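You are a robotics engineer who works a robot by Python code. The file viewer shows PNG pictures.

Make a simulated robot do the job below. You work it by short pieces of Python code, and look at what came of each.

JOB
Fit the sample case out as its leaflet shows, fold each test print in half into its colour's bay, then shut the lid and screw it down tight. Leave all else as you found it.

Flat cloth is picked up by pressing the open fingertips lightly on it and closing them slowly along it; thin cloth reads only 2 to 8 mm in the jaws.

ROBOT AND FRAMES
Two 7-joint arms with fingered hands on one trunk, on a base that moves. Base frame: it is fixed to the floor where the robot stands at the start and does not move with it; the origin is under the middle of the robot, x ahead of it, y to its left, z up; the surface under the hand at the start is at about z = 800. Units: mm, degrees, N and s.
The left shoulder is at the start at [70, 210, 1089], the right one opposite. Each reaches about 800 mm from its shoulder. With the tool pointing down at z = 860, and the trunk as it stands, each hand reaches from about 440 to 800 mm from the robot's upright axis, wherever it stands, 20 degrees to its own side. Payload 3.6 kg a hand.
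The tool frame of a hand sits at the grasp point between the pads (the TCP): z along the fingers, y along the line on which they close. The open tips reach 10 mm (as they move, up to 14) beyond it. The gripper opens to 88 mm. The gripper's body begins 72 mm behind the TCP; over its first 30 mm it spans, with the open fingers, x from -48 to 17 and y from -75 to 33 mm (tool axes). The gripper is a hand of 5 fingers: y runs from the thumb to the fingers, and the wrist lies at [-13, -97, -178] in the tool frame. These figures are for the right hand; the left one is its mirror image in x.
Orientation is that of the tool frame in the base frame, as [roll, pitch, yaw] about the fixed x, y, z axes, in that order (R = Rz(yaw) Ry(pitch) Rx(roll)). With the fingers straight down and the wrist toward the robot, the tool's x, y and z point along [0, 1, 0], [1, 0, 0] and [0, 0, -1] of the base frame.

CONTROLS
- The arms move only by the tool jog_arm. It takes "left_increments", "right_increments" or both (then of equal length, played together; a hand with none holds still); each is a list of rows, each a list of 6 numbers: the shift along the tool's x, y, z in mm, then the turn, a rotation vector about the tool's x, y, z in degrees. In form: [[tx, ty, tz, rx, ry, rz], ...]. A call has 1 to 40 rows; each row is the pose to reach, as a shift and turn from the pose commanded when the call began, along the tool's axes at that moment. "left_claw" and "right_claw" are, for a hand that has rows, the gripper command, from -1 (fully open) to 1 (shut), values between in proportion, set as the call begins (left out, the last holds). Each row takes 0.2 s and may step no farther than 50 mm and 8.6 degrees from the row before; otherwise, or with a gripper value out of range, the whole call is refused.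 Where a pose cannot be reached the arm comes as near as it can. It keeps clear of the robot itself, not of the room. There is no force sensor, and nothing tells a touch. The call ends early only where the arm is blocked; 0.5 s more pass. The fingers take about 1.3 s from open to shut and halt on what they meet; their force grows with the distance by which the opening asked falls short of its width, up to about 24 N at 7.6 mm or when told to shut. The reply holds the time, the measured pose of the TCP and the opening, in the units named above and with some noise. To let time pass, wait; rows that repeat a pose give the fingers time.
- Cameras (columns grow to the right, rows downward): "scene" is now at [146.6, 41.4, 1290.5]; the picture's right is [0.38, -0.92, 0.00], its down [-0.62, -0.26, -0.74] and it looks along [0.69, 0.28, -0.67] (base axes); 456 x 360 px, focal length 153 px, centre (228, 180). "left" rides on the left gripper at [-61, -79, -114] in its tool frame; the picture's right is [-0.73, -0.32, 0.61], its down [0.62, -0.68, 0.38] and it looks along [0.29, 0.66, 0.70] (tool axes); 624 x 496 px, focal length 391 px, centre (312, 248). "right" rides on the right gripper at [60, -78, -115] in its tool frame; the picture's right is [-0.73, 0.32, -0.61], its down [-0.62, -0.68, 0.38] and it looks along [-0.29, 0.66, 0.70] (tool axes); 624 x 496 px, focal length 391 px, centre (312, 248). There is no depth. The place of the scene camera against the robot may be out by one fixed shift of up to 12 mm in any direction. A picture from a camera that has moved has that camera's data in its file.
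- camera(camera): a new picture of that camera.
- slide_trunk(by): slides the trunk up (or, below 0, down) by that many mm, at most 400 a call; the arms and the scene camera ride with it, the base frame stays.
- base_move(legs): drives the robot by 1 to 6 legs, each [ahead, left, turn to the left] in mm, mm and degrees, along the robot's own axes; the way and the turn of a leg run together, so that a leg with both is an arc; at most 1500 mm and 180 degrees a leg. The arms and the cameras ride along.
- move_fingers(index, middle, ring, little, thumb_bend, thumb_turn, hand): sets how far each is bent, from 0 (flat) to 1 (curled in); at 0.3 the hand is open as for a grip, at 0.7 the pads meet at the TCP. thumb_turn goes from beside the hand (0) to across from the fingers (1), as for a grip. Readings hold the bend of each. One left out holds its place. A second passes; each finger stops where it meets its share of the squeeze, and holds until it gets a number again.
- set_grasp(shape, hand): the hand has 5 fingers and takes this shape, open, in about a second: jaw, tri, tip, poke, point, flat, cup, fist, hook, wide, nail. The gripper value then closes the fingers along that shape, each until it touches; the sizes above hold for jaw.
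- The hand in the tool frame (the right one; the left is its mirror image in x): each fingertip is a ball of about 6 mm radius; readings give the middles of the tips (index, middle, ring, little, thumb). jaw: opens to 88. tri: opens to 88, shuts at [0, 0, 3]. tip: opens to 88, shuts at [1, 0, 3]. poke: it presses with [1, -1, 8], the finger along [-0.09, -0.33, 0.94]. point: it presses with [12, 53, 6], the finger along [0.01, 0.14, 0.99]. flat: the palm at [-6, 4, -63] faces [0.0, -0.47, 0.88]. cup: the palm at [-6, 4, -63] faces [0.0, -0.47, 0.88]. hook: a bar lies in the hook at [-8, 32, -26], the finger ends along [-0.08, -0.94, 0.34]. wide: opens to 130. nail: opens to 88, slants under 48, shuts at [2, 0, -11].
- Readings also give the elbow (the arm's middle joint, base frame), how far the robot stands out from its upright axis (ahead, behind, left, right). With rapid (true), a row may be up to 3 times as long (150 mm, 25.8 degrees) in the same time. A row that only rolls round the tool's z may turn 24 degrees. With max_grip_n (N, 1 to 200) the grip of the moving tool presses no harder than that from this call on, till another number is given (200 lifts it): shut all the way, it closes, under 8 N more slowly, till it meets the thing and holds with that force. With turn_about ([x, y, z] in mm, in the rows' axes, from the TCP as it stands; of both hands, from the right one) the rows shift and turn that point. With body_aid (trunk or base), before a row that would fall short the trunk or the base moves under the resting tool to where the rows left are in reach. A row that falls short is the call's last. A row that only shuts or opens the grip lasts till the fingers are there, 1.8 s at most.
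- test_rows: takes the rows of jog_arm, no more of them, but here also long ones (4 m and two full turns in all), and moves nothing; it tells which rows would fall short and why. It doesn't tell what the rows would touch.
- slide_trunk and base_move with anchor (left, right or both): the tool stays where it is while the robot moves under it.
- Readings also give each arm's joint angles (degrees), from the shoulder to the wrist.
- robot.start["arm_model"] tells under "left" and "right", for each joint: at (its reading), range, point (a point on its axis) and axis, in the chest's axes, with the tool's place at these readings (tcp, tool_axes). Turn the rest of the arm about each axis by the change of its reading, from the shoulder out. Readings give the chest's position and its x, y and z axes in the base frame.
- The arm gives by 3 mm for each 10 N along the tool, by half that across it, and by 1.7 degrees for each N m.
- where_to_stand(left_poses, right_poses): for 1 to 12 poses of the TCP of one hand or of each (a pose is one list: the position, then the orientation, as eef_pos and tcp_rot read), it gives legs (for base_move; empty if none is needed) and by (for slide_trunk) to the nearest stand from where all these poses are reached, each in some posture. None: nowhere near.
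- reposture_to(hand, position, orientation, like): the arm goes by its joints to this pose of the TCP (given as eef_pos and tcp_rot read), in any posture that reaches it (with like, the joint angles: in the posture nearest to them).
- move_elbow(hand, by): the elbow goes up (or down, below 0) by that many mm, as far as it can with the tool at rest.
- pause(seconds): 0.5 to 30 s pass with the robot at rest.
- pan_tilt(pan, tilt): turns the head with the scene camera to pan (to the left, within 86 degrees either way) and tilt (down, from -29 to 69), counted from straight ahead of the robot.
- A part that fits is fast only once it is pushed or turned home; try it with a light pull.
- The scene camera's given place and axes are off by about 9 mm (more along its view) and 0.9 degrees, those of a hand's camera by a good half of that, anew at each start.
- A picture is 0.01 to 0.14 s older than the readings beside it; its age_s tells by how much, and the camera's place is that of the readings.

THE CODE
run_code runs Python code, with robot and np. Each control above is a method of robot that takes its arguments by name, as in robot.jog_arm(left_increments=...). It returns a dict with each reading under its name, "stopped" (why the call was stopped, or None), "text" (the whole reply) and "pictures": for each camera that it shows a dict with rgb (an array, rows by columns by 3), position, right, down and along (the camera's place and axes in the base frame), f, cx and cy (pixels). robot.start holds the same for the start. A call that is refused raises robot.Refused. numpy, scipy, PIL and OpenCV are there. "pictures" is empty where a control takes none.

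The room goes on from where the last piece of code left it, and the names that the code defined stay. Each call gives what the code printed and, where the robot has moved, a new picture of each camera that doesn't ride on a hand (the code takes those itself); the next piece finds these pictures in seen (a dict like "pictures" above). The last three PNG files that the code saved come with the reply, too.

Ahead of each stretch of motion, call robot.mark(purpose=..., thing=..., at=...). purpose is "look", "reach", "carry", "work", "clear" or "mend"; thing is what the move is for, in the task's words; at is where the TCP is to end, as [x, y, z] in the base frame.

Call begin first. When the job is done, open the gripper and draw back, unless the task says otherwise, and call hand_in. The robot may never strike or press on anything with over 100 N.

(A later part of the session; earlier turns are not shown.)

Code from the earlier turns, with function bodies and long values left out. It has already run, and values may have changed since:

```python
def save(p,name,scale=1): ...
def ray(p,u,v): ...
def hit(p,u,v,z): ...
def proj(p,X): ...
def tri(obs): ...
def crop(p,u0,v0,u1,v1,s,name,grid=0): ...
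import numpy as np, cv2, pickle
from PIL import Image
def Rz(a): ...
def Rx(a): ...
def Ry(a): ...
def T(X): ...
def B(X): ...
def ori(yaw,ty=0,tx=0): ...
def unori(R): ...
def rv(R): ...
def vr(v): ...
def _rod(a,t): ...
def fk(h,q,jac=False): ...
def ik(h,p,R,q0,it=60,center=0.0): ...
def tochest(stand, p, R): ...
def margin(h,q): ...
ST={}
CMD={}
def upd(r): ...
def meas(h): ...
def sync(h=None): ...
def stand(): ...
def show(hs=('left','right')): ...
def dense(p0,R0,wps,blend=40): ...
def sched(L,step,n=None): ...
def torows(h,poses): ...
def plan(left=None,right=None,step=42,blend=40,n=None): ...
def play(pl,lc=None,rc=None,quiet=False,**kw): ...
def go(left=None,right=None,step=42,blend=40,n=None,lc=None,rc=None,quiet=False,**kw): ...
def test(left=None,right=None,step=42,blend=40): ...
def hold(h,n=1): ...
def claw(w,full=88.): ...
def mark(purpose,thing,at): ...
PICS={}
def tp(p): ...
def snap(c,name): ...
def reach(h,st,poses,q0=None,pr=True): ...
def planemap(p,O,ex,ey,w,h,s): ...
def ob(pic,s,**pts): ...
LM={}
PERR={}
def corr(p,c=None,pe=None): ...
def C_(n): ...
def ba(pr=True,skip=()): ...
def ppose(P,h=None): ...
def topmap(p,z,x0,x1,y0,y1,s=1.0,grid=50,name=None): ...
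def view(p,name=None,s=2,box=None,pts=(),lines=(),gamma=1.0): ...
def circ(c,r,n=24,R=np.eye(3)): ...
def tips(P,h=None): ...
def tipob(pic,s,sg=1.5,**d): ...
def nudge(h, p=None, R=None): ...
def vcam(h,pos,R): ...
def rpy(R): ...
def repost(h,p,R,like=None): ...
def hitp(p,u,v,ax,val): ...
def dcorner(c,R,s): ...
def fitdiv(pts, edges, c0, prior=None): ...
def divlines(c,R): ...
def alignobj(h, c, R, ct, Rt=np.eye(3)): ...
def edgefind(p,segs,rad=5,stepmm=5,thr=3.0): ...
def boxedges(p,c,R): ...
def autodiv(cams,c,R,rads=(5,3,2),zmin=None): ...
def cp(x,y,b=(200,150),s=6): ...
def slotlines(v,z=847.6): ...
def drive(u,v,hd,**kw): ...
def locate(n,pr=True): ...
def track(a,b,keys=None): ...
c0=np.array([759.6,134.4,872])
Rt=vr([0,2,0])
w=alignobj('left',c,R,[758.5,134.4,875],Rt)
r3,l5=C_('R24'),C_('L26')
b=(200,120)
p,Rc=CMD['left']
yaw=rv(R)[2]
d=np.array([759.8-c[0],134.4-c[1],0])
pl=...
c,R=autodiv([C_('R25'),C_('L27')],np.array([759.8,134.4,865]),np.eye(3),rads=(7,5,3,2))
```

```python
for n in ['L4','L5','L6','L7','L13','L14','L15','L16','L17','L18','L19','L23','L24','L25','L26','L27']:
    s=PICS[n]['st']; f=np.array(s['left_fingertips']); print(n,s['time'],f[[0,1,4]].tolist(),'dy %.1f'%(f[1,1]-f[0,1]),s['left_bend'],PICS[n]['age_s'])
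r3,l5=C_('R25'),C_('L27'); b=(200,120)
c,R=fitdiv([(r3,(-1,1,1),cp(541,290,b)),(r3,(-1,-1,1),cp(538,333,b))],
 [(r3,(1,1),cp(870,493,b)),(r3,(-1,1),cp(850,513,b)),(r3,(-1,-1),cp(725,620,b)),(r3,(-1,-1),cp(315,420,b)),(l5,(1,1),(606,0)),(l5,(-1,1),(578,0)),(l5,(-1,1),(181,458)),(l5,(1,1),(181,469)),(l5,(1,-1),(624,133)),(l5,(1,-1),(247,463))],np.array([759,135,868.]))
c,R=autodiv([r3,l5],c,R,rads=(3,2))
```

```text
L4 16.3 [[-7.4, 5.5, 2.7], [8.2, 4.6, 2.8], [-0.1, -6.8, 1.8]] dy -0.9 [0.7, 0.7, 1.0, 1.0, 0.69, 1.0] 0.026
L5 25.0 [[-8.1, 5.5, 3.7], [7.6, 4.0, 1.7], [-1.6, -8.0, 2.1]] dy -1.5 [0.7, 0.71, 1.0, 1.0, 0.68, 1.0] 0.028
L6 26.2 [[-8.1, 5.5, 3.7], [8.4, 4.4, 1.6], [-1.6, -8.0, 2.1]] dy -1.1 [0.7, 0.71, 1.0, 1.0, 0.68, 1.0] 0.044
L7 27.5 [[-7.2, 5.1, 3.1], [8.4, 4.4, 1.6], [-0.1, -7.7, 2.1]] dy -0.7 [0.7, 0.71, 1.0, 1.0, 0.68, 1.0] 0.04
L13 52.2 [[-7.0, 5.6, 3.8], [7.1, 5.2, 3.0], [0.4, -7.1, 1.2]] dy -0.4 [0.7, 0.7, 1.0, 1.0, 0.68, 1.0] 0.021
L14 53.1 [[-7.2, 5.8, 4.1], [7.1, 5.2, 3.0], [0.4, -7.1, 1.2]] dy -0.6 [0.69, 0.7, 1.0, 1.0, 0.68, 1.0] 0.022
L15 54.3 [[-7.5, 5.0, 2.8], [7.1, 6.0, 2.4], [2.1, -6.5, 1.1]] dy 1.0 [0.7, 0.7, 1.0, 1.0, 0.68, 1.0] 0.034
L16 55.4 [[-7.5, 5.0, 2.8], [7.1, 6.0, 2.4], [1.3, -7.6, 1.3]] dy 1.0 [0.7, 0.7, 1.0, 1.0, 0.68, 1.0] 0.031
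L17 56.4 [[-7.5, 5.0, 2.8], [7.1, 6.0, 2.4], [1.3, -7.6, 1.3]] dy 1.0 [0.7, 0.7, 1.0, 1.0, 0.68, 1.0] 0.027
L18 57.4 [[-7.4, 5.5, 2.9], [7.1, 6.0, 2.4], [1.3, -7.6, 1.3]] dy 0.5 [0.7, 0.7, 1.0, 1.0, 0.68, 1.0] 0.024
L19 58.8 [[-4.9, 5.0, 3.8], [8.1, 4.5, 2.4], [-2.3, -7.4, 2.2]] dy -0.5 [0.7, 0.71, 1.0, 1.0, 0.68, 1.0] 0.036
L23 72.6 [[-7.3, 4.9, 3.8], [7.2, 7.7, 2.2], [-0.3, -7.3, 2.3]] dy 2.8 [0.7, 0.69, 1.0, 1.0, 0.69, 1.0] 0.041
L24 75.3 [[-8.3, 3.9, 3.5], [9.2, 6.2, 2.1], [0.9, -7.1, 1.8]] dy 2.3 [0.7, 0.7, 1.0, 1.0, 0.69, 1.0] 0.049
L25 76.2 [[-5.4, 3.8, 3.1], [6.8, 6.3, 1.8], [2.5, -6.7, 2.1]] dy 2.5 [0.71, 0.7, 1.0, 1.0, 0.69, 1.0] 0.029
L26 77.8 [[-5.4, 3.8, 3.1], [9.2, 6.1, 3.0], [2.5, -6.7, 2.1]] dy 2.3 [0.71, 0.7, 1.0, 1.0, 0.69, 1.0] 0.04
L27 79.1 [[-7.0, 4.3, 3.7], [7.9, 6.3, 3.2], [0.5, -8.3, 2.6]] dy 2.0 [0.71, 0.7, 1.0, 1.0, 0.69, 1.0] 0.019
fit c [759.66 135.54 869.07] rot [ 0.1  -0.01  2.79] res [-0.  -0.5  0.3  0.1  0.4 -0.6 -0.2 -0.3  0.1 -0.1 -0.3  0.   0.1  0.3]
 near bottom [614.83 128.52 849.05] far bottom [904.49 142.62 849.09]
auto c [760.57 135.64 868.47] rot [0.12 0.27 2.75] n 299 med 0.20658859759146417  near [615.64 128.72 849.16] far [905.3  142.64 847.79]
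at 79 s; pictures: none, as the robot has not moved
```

```python
mark("mend","third divider",(759,133,884))
p,Rc=CMD['left']
go(left=[(p+[-1,-1,8],Rc),(p+[-1.5,-1,13],vr([0,1.6,0])@Rc)],n=4,blend=1)
def seediv(v,c0,R0=np.eye(3)):
    global k_
    k_+=1; ln,rn='Ld%d'%k_,'Rd%d'%k_
    snap('left',ln); snap('right',rn); track('R20',rn,['hR','hY','hG','yTL','yTR']); locate(rn,False); PERR[ln]=PERR['L24']
    best=None
    import io,contextlib
    for yw in(-4,-2,0,2,4):
        with contextlib.redirect_stdout(io.StringIO()) as f:
            c,R=autodiv([C_(rn),C_(ln)],np.array(c0,float),vr([0,0,yw])@R0,rads=(9,6,4,2))
        s=f.getvalue(); n=int(s.split(' n ')[1].split()[0])
        if best is None or n>best[0]: best=(n,c,R,s)
    _,c,R,s=best; print(s)
    view(C_(rn),'a.png',6,box=(200,120,360,260),gamma=.7,lines=divlines(c,R)+slotlines(v)); view(C_(ln),'b.png',2,lines=divlines(c,R)+slotlines(v))
    return c,R
k_=0
c,R=seediv(134.6,[759,134.5,875.5],vr([0,1.6,0]))
```

```text
left [757.9 132.6 884.5] [-82.3  16.7  -3.2] w 0.0 dcmd [1.7 2.8 1.8] [ 0.   0.1 -0.5] q [54, 45, -33, 74, 70, -68, -44] elb [486. 417. 978.]
t 80.3 stand [  35.3  217.2  -33.9 1089.1] stopped None
auto c [757.38 134.08 876.11] rot [-0.07  3.79  0.63] n 291 med 0.22074667006424104  near [611.38 132.46 865.74] far [900.73 135.63 846.56]
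at 80 s; pictures: scene, a.png, b.png
```

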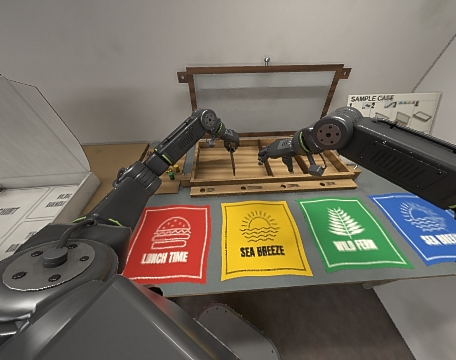

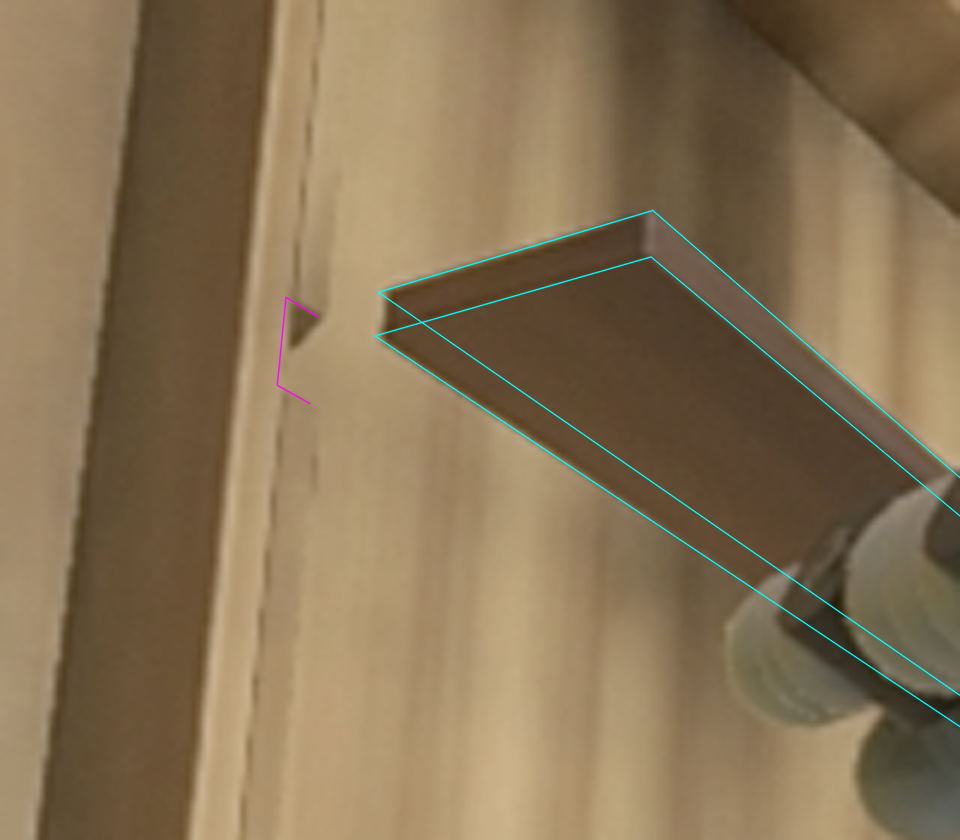

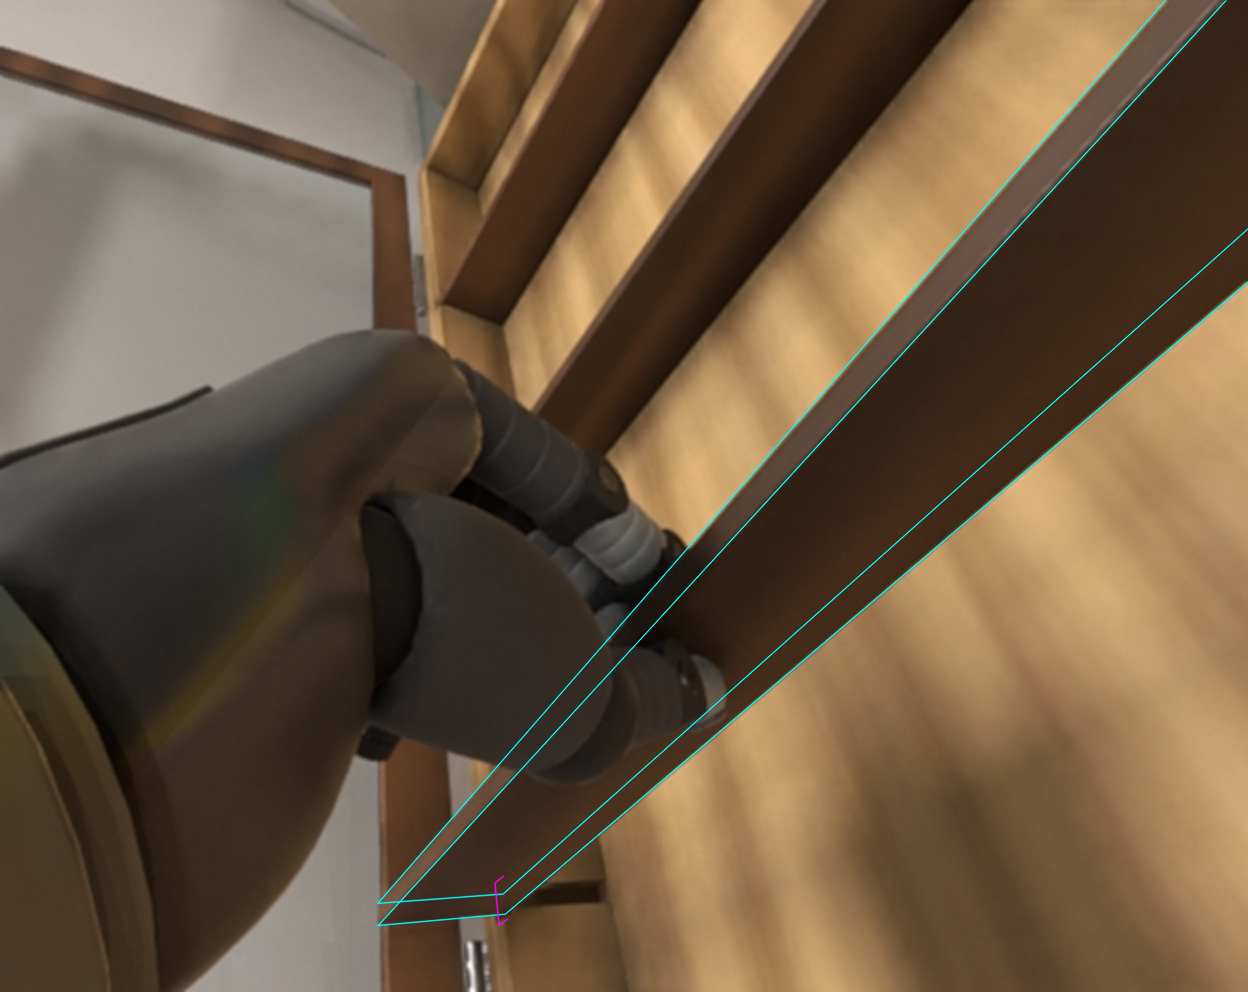

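```python
mark("work","third divider",(760,133,835))
p,Rc=CMD['left']
go(left=[(p+[1.5,.5,-5],Rc),(p+[3.2,.8,-11.5],vr([0,-1.2,-.4])@Rc)],n=4,blend=1)
c,R=seediv(134.6,[760,134.6,865],vr([0,2.6,0]))
```

```text
left [760.4 132.5 875.2] [-82.3  17.7  -3.5] w 0.0 dcmd [1. 2. 4.] [-0.1  0.3 -0.2] q [53, 45, -33, 74, 70, -66, -45] elb [484. 415. 968.]
t 81.5 stand [  35.2  217.3  -33.9 1089.1] stopped None
auto c [760.72 133.74 866.24] rot [-0.41  2.62 -0.55] n 288 med 0.22875535037723588  near [614.97 135.01 852.88] far [904.65 132.18 839.64]
at 81 s; pictures: scene, a.png, b.png
```

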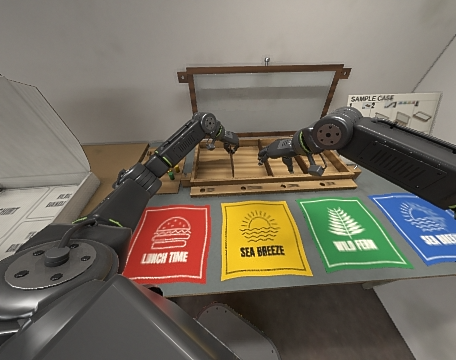

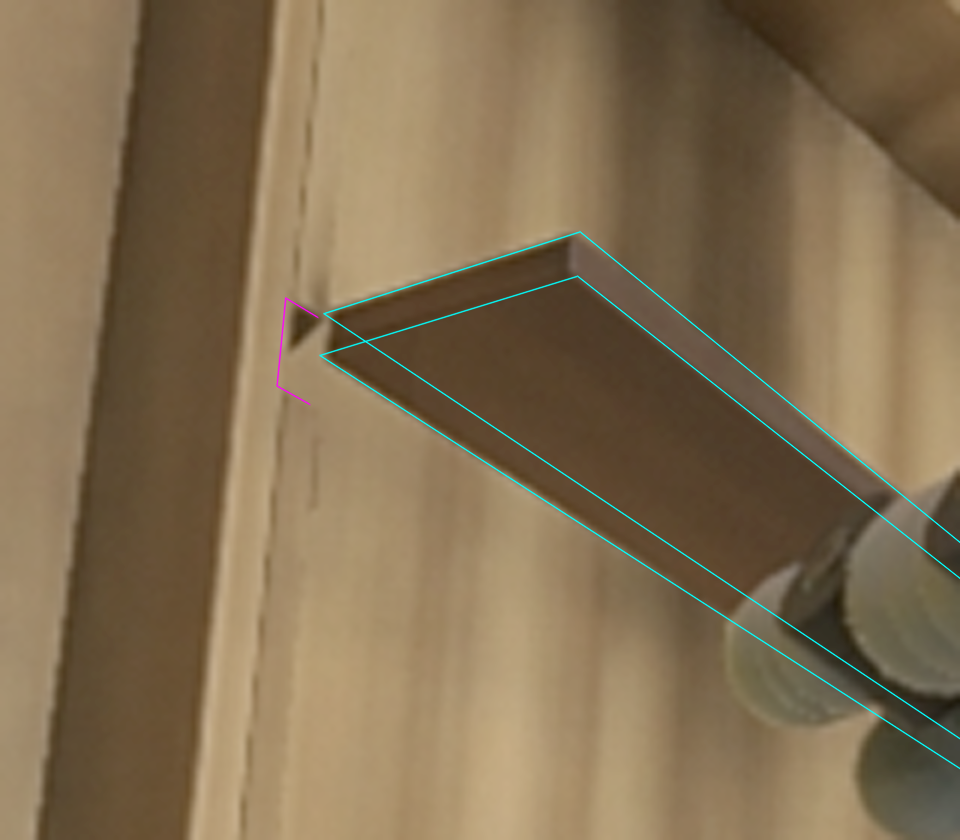

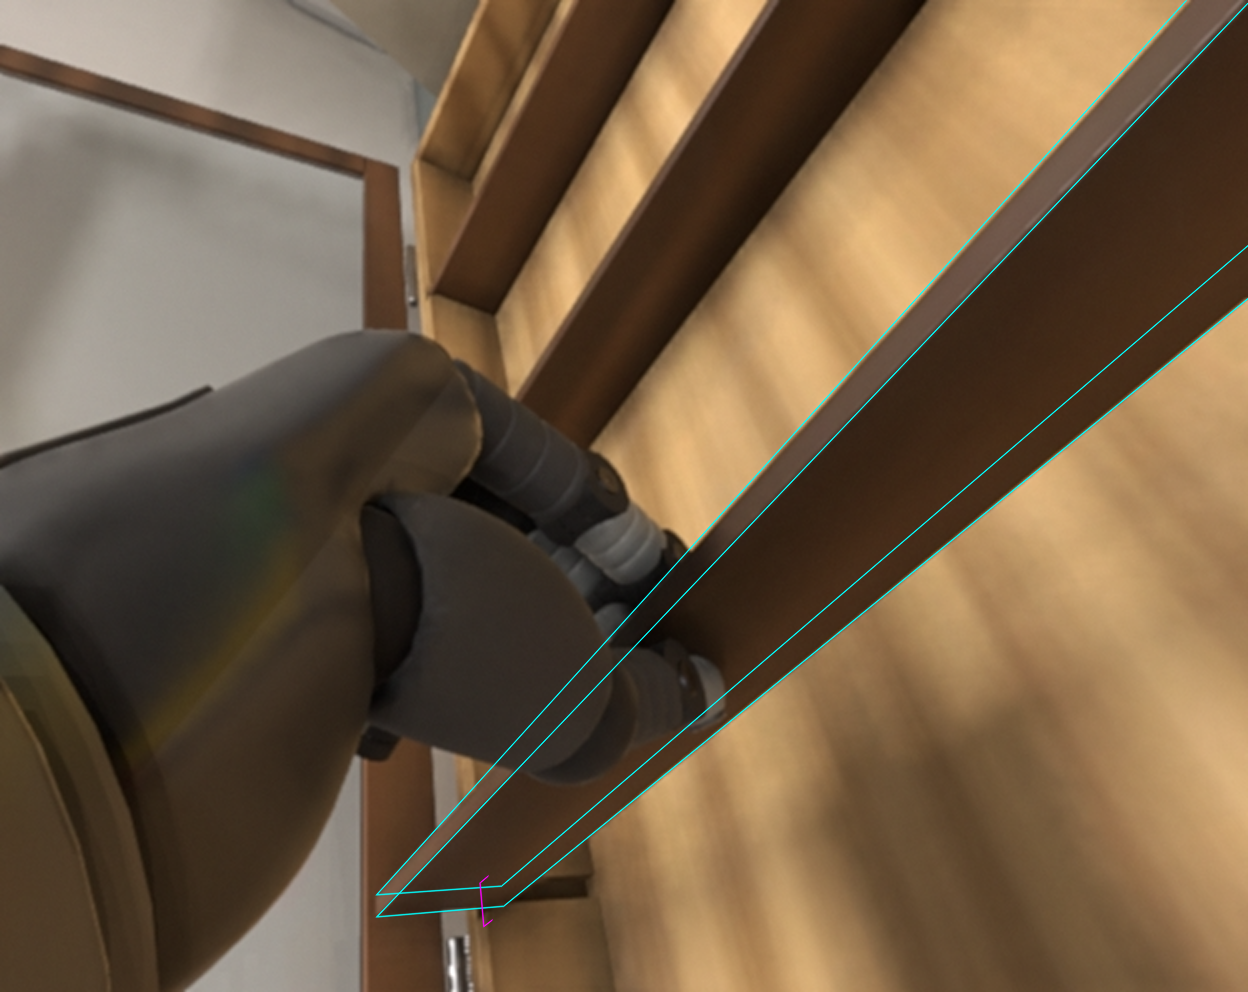

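```python
p,Rc=CMD['left']
go(left=[(p+[.3,0,-13],vr([0,-2.3,0])@Rc)],n=4)
c,R=seediv(134.6,[760,134.6,853],vr([0,.3,0]))
if abs(c[2]-853)<2.5 and abs(rv(R)[1])<1.6:
    p,Rc=CMD['left']
    go(left=[(p+[-.5,0,-(c[2]-827.5)-5],Rc)],n=5)
    c,R=seediv(134.6,[759.5,134.6,828])
```

```text
left [760.9 132.6 860.4] [-82.3  20.1  -3.6] w 0.0 dcmd [1.2 2.  2.2] [ 0.1  0.2 -0.2] q [51, 45, -33, 76, 68, -63, -46] elb [482. 419. 964.]
t 82.8 stand [  35.1  216.9  -33.9 1089.1] stopped None
auto c [764.21 135.2  851.94] rot [-1.38  4.79 -1.49] n 215 med 0.3555443087230549  near [618.09 138.64 844.09] far [906.98 130.83 819.94]
at 83 s; pictures: scene, a.png, b.png
```

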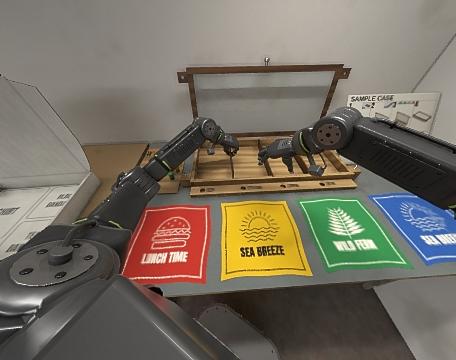

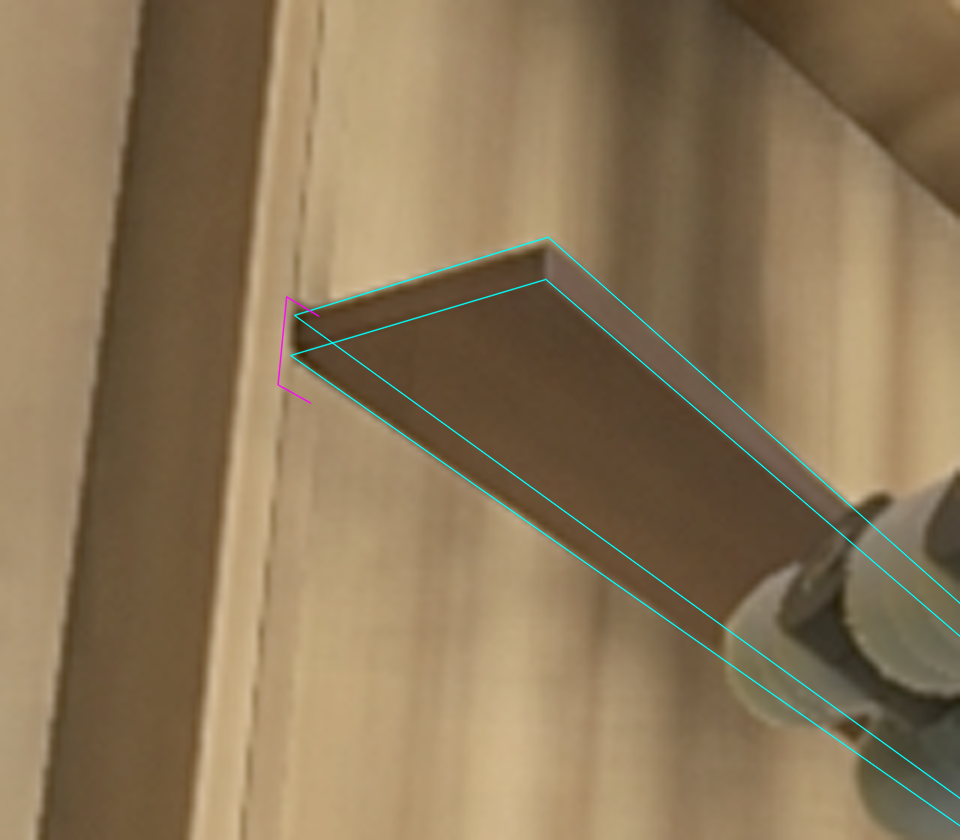

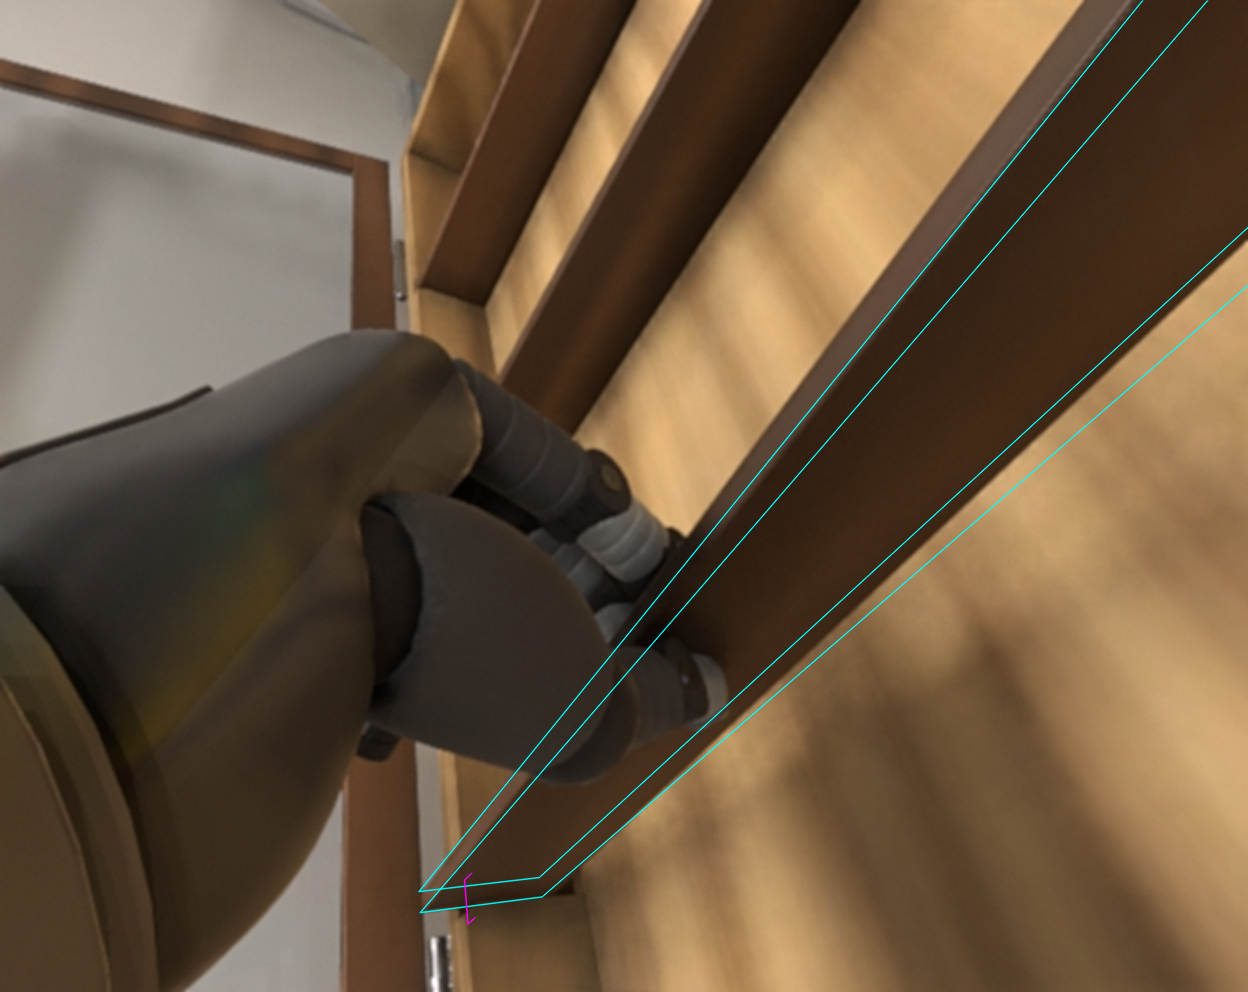

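```python
r3,l5=C_('Rd%d'%k_),C_('Ld%d'%k_); b=(200,120)
c,R=fitdiv([(r3,(-1,1,1),cp(549,241,b)),(r3,(-1,-1,1),cp(546,284,b))],
 [(r3,(1,1),cp(848,510,b)),(r3,(-1,1),cp(830,530,b)),(r3,(-1,-1),cp(722,655,b)),(r3,(-1,-1),cp(298,362,b)),(l5,(1,1),(568,0)),(l5,(-1,1),(541,0)),(l5,(-1,1),(210,447)),(l5,(1,1),(210.5,456)),(l5,(1,-1),(624,120)),(l5,(1,-1),(280,441))],np.array([761,135,853.]))
c,R=autodiv([r3,l5],c,R,rads=(3,2))
view(r3,'a.png',14,box=(232,155,290,200),gamma=.7,lines=divlines(c,R)+slotlines(134.6));
view(C_('R20'),'b.png',14,box=(232,155,290,200),gamma=.7,lines=slotlines(134.6));
print(hit(C_('R20'),248.5,169,847.6))
```

```text
fit c [759.39 133.39 853.7 ] rot [-0.38  5.62 -0.85] res [ 0.1 -0.1  0.1 -0.   0.3  0.1 -0.9 -0.4  0.3 -0.5 -0.5  0.2  0.3  0.2]
 near bottom [613.14 135.46 847.98] far bottom [901.72 131.09 819.61]
auto c [760.03 134.15 854.12] rot [-0.67  5.51 -0.57] n 294 med 0.23175782689291868  near [613.79 135.45 848.13] far [902.43 132.39 820.29]
[613.74 141.45 847.6 ]
at 83 s; pictures: a.png, b.png
```

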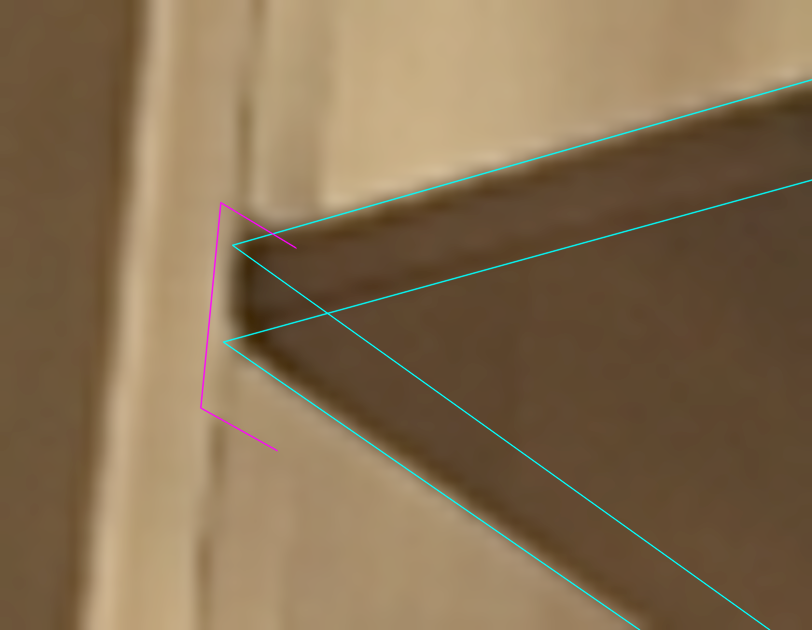

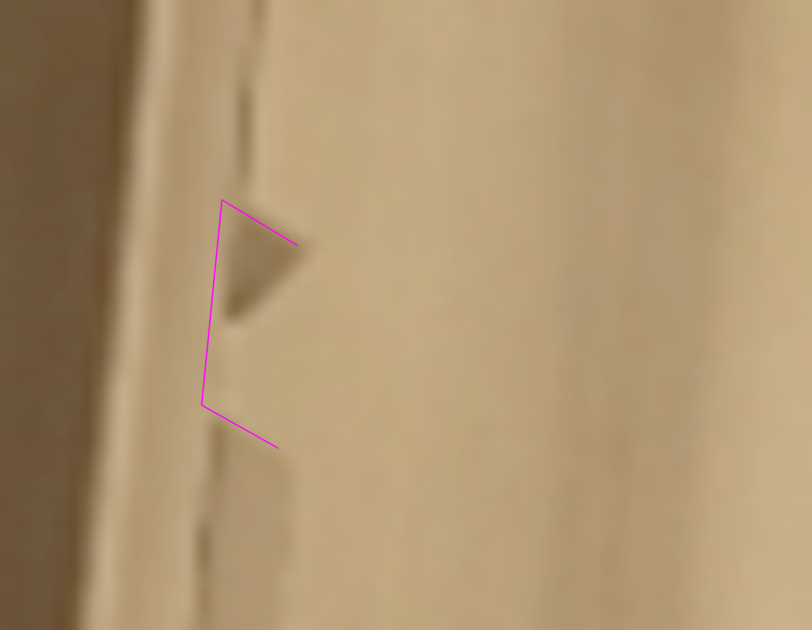

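```python
p,Rc=CMD['left']
pl=[(p+[.5,0,4],vr([0,-1.5,0])@Rc),(p+[1.5,-.3,8.5],vr([0,-3.3,0])@Rc),(p+[2.8,-.3,9],vr([0,-3.6,0])@Rc),(p+[2.8,-.3,6],vr([0,-5,0])@Rc),(p+[2.5,-.3,2],vr([0,-6.2,0])@Rc)]
play({'left':pl})
c,R=seediv(134.6,[760,134.6,856],vr([0,0,0]))
```

```text
left [762.2 133.4 863.9] [-81.7  26.1  -4.7] w 0.0 dcmd [-0.   3.1  3.7] [-0.1  0.3 -0. ] q [48, 47, -33, 81, 64, -58, -44] elb [477. 432. 960.]
t 84.3 stand [  34.7  217.1  -33.9 1089.1] stopped None
auto c [761.03 133.49 856.04] rot [-0.61  0.17 -0.28] n 299 med 0.22434578802298638  near [615.97 133.99 836.47] far [905.96 132.58 835.61]
at 84 s; pictures: scene, a.png, b.png
```

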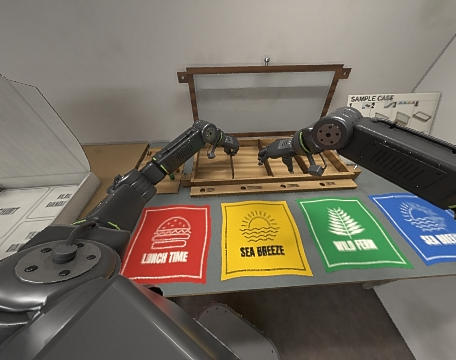

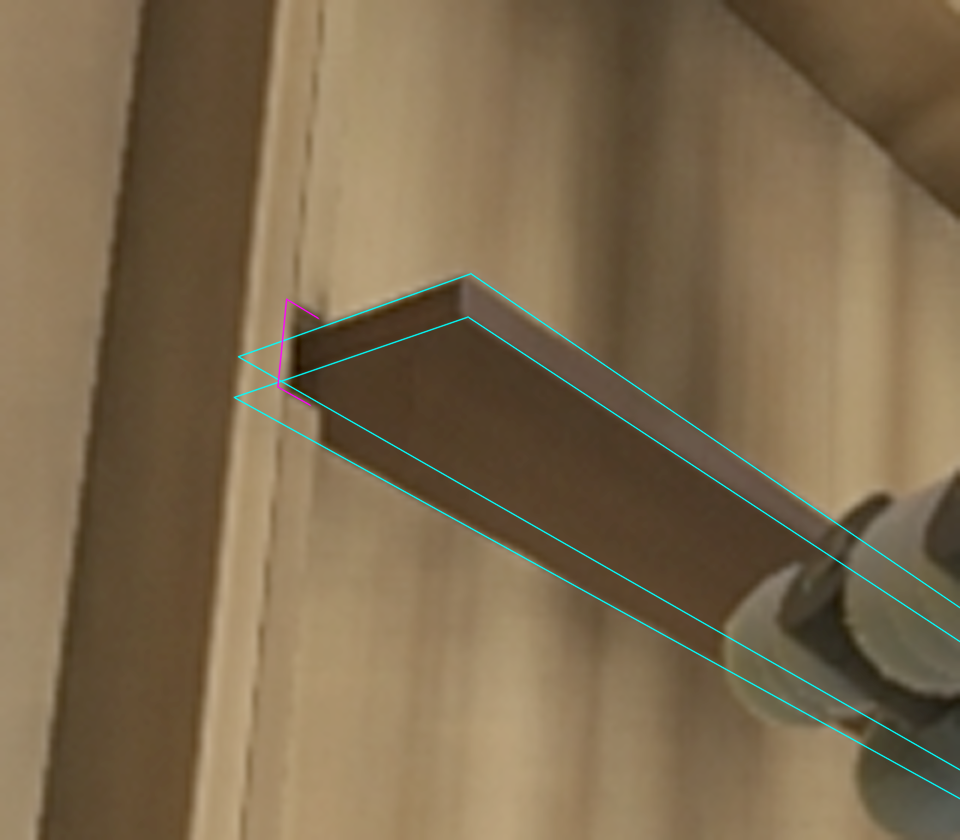

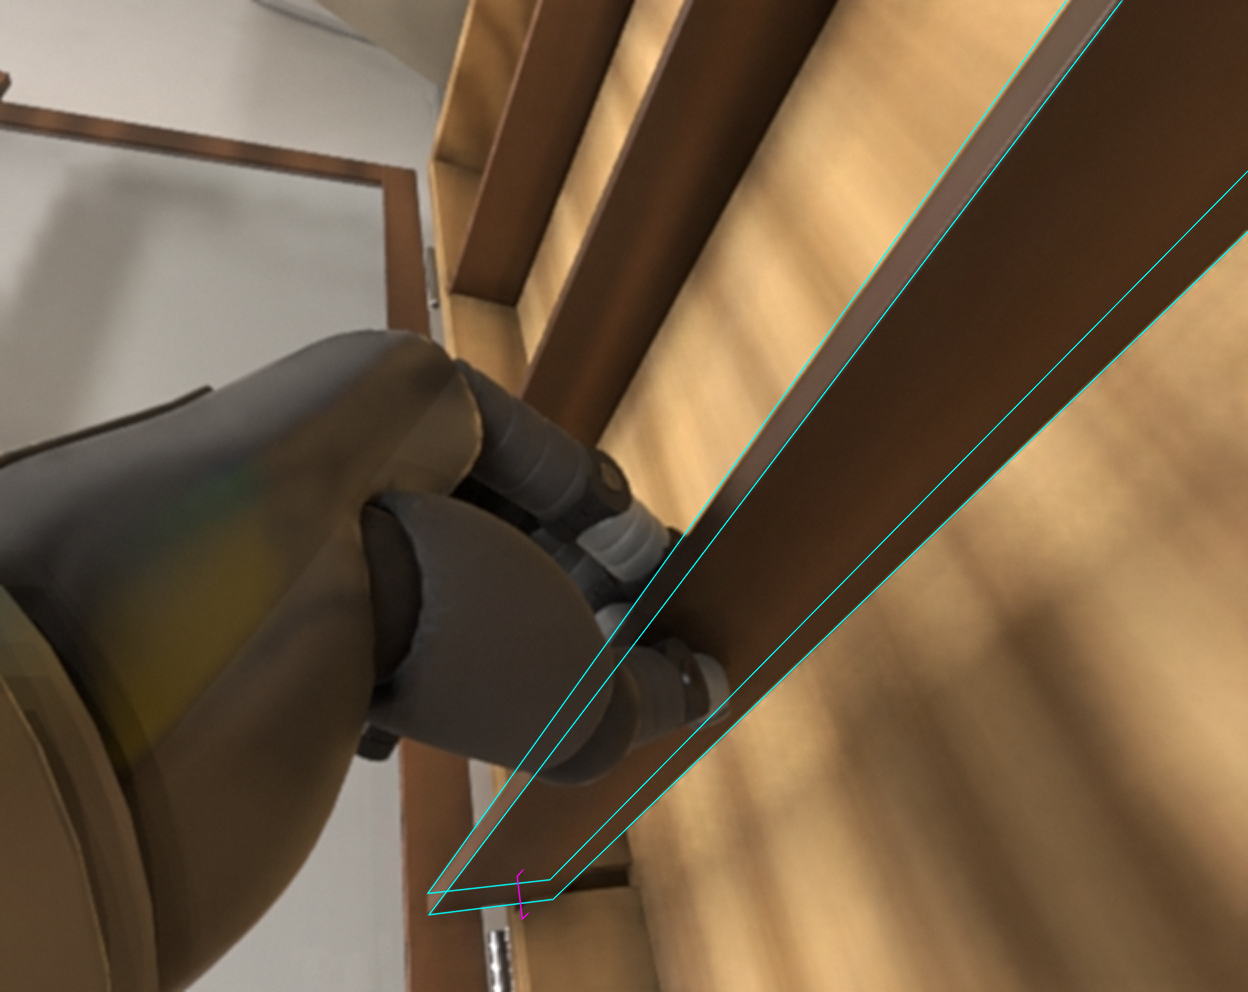

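```python
p,Rc=CMD['left']
go(left=[(p+[-1.5,0,-8],Rc),(p+[-1.5,0,-32],Rc)],n=6,blend=2)
c,R=seediv(134.6,[760,134.2,828])
print({k:LM[k] for k in('pR','pY','pG','pB','nutA','nutB','hR','hY','hG','hB','stL','stR')})
```

```text
left [760.1 132.4 833.5] [-81.6  26.5  -4.9] w 0.0 dcmd [-0.6  2.1  5.3] [-0.2 -0.1 -0. ] q [45, 46, -33, 80, 63, -54, -45] elb [468. 432. 945.]
t 85.7 stand [  34.1  217.3  -33.9 1088.5] stopped None
auto c [761.63 134.52 826.62] rot [ 0.46  0.05 -0.33] n 315 med 0.2571058849248367  near [616.62 135.52 806.75] far [906.61 133.85 806.49]

{'pR': array([875.49, 382.73, 841.43]), 'pY': array([718.53, 382.12, 841.44]), 'pG': array([670.81, 398.01, 841.41]), 'pB': array([902.95, 437.65, 841.37]), 'nutA': array([818.15, 399.91, 822.75]), 'nutB': array([717.34, 420.98, 822.74]), 'hR': array([582.78, 259.23, 821.21]), 'hY': array([582.61,  97.3 , 821.21]), 'hG': array([582.5 , -64.7 , 821.21]), 'hB': array([ 582.44, -226.89,  821.17]), 'stL': array([639.76, 326.1 , 863.92]), 'stR': array([ 639.64, -384.62,  863.93])}
at 86 s; pictures: scene, a.png, b.png
```

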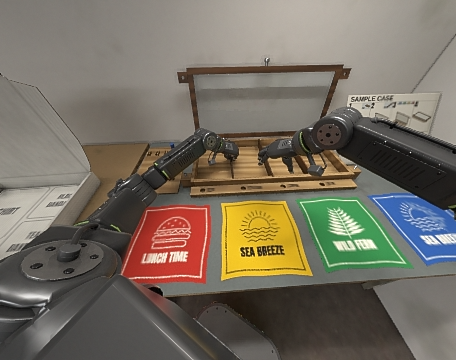

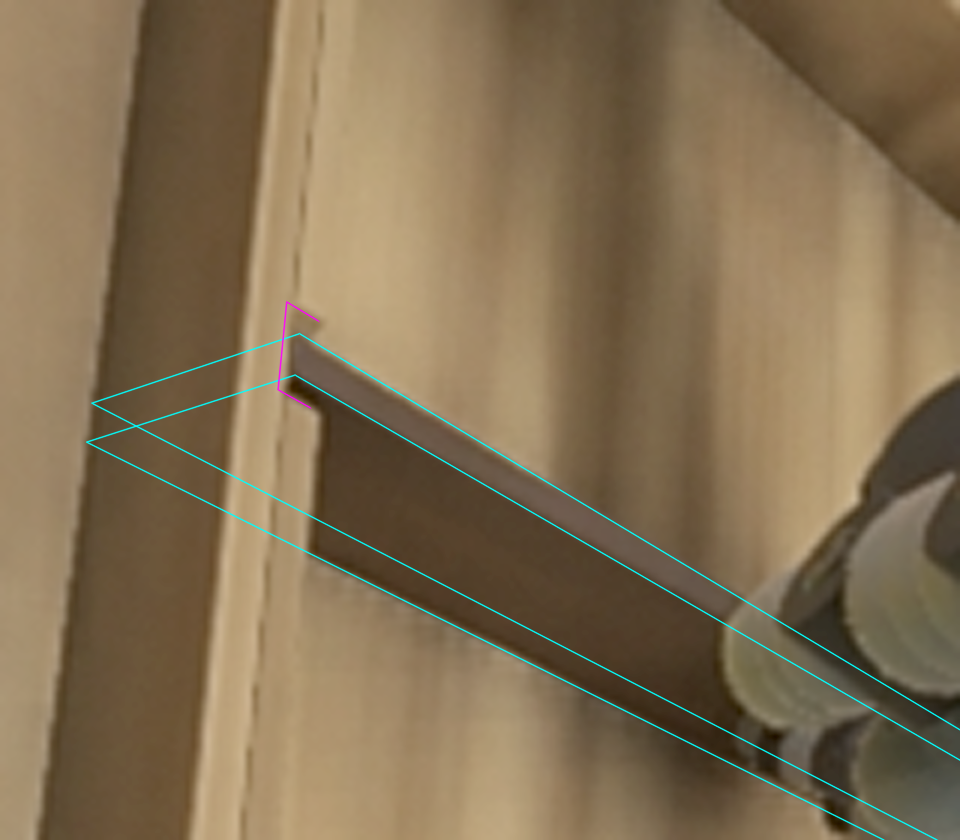

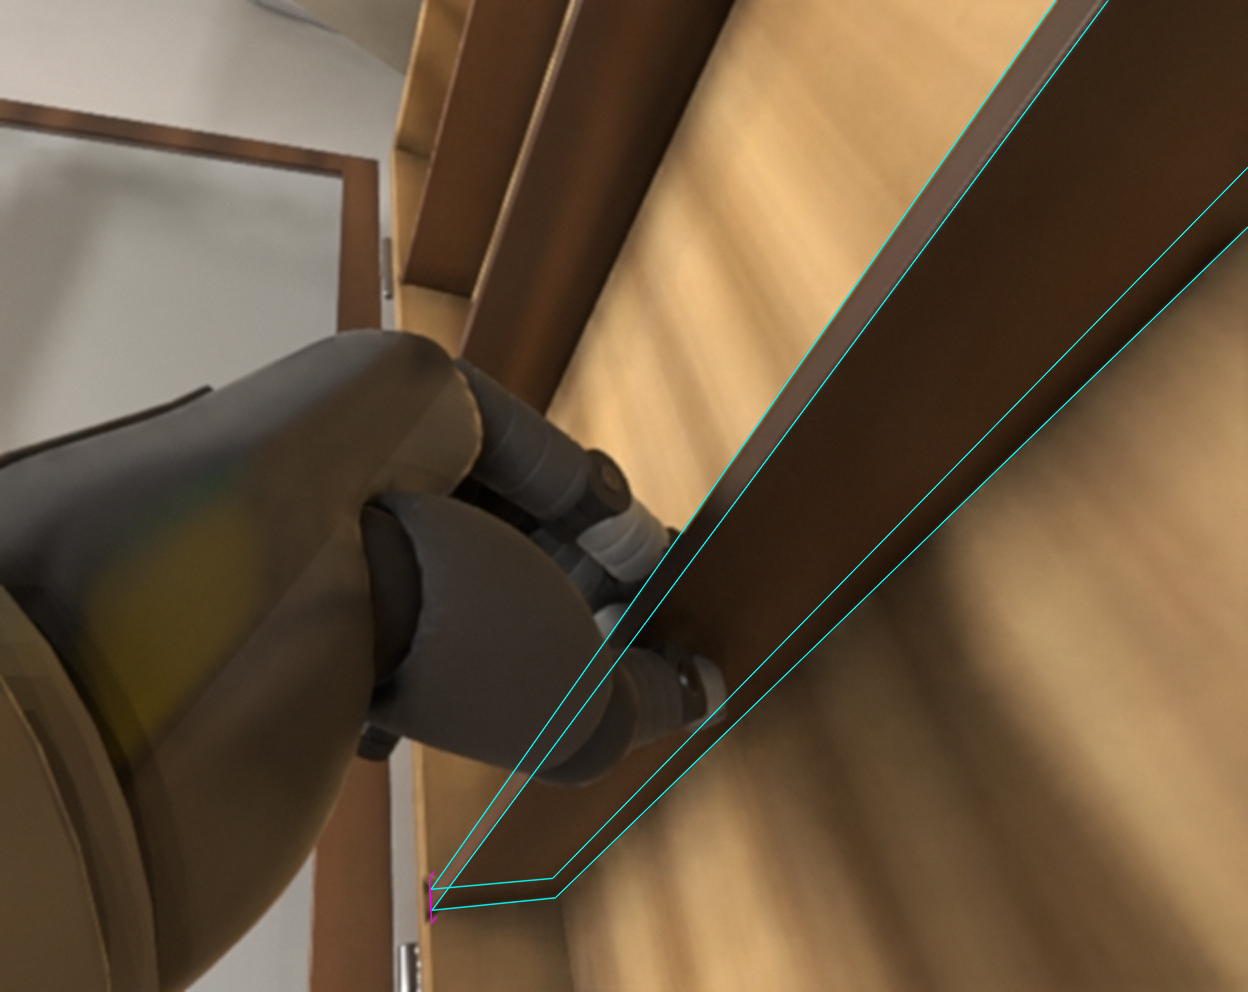

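```python
topmap(C_('R20'),821.2,560,605,75,120,16,grid=5,name='a.png')
im=[topmap(C_('L23'),841.4,855,895,363,403,12,grid=5),topmap(C_('L2'),841.4,650,690,378,418,12,grid=5),topmap(C_('L23'),822.7,798,838,380,420,12,grid=5)]
Image.fromarray(np.hstack(im)).save('b.png')
def cyl(c,r,h,R=np.eye(3)): # c = top centre
    c=np.asarray(c,float); return [circ(c,r,R=R),circ(c-R[:,2]*h,r,R=R)]
view(C_('L2'),'c.png',4,box=(330,90,520,290),lines=cyl(LM['pG'],9,35)+cyl(LM['pY'],9,35)+cyl(LM['nutB'],15,15))
st=stand(); q0=np.array(ST['left_joint angles'])
for nm,poses in dict(G=[((671,398,836),ori(-25)),((582,-65,836),ori(-80))],Y=[((718,382,836),ori(-25)),((582,97,836),ori(-80))],R=[((875,383,836),ori(-10)),((582,259,836),ori(-80))],B=[((903,438,836),ori(0,0,-8)),((582,-227,836),ori(-70))]).items():
    print(nm); reach('left',st,poses,q0=q0)
```

```text
G
   [671 398 836] [-25.   0.   0.] q [6, 108, -37, 107, 75, -23, 37] e 0.0 0.0 m 37 elb [ 384.  591. 1170.]
   [582 -65 836] [-80.   0.   0.] q [67, 30, -68, 80, 69, -59, -1] e 0.0 0.0 m 22 elb [497. 313. 992.]
Y
   [718 382 836] [-25.   0.   0.] q [-5, 93, -12, 96, 77, -38, 23] e 0.0 0.0 m 43 elb [ 402.  591. 1096.]
   [582  97 836] [-80.   0.   0.] q [54, 58, -57, 105, 76, -59, -6] e 0.0 0.0 m 22 elb [476. 468. 993.]
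R
   [875 383 836] [-10.   0.   0.] q [59, 52, -32, 39, 53, -58, 0] e 0.0 0.0 m 23 elb [ 491.  440. 1007.]
   [582 259 836] [-80.   0.   0.] q [9, 86, -20, 113, 99, -48, -29] e 0.0 0.0 m 31 elb [ 404.  587. 1061.]
B
   [903 438 836] [-0.  0. -8.] q [58, 51, -22, 32, 42, -48, 2] e 0.0 0.0 m 30 elb [ 490.  440. 1004.]
   [ 582 -227  836] [-70.   0.   0.] q [77, -12, -57, 20, 58, -52, -10] e 5.4 0.2 m 11 elb [ 400.  118. 1036.]
at 86 s; pictures: a.png, b.png, c.png
```

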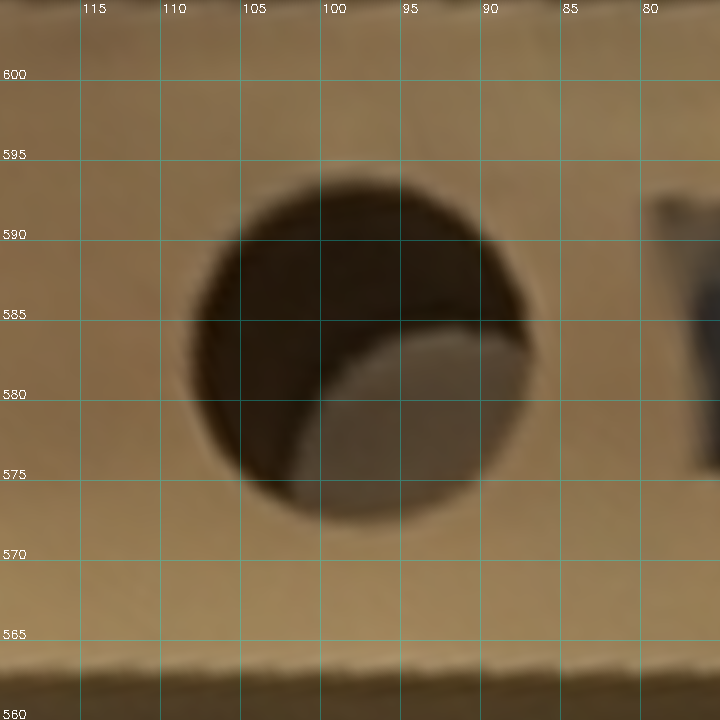

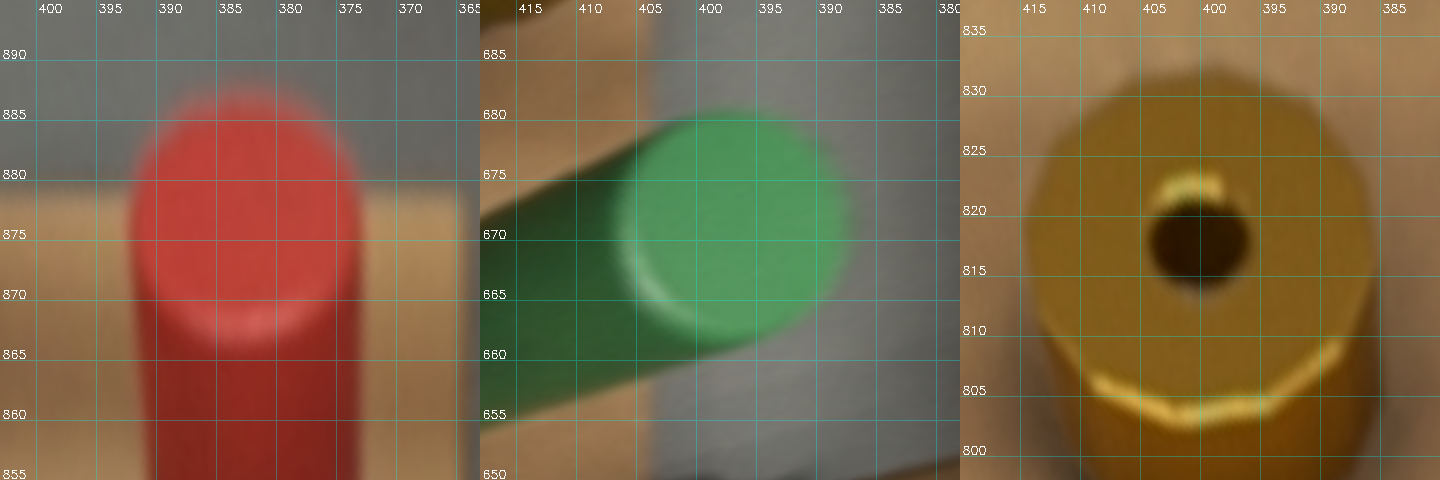

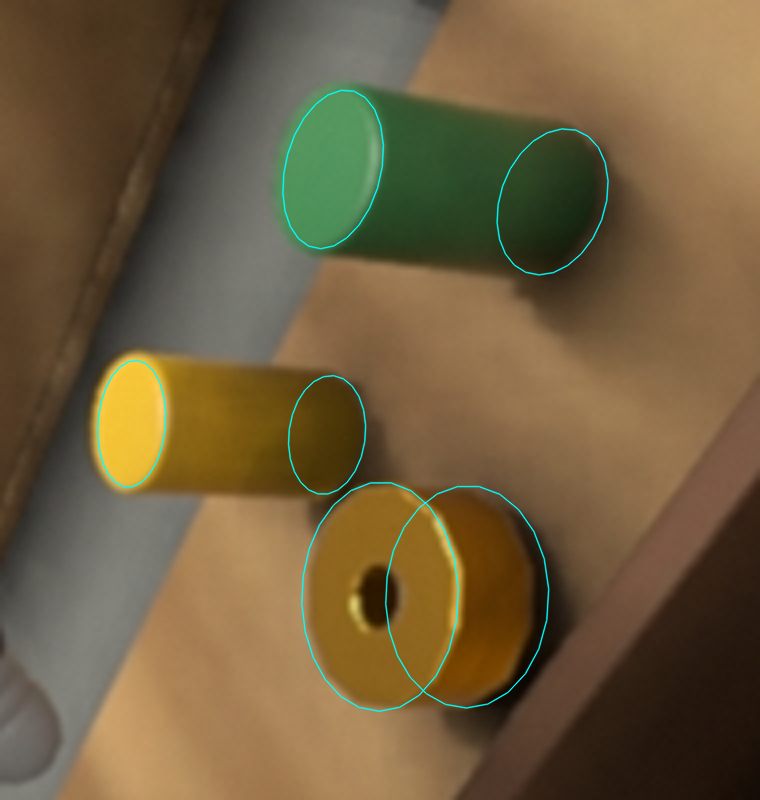

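```python
print('wall',hit(C_('L12'),688/2,940/2,800),hit(C_('L23'),728/2,800/2,800),hit(C_('L23'),690/2,800/2,800))
mark("clear","third divider",(760,140,890))
p,R=CMD['left']
OP=ori(-20)
pl=[(p+[0,0,2],R),(p+[0,0,4],R)]+plan(left=[(p+[-4,0,40],R),((775,185,900),ori(-70,20,0))],step=30)['left']
play({'left':pl},lc=claw(34),quiet=True)
mark("reach","red peg",(875,383,836))
go(left=[((850,370,895),OP),((868,382,872),OP)])
L28=snap('left','L28'); R28=snap('right','R28')
view(C_('L28'),'a.png',2,pts=list(tips(L28)),lines=cyl(LM['pR'],10,35)+cyl(LM['pB'],10,35)+cyl(LM['nutA'],15,15));view(C_('R28'),'b.png',2);
```

```text
wall [951.5  504.58 800.  ] [946.79 339.75 800.  ] [975.16 328.69 800.  ]
left [870.7 383.7 872.5] [-20.2   0.1   0.1] w 33.1 dcmd [2.7 1.7 0.5] [ 0.1  0.1 -0.2] q [61, 53, -26, 42, 56, -65, -13] elb [ 490.  451. 1018.]
t 90.9 stand [  35.6  216.8  -33.9 1089.1] stopped None
at 91 s; pictures: scene, a.png, b.png
```

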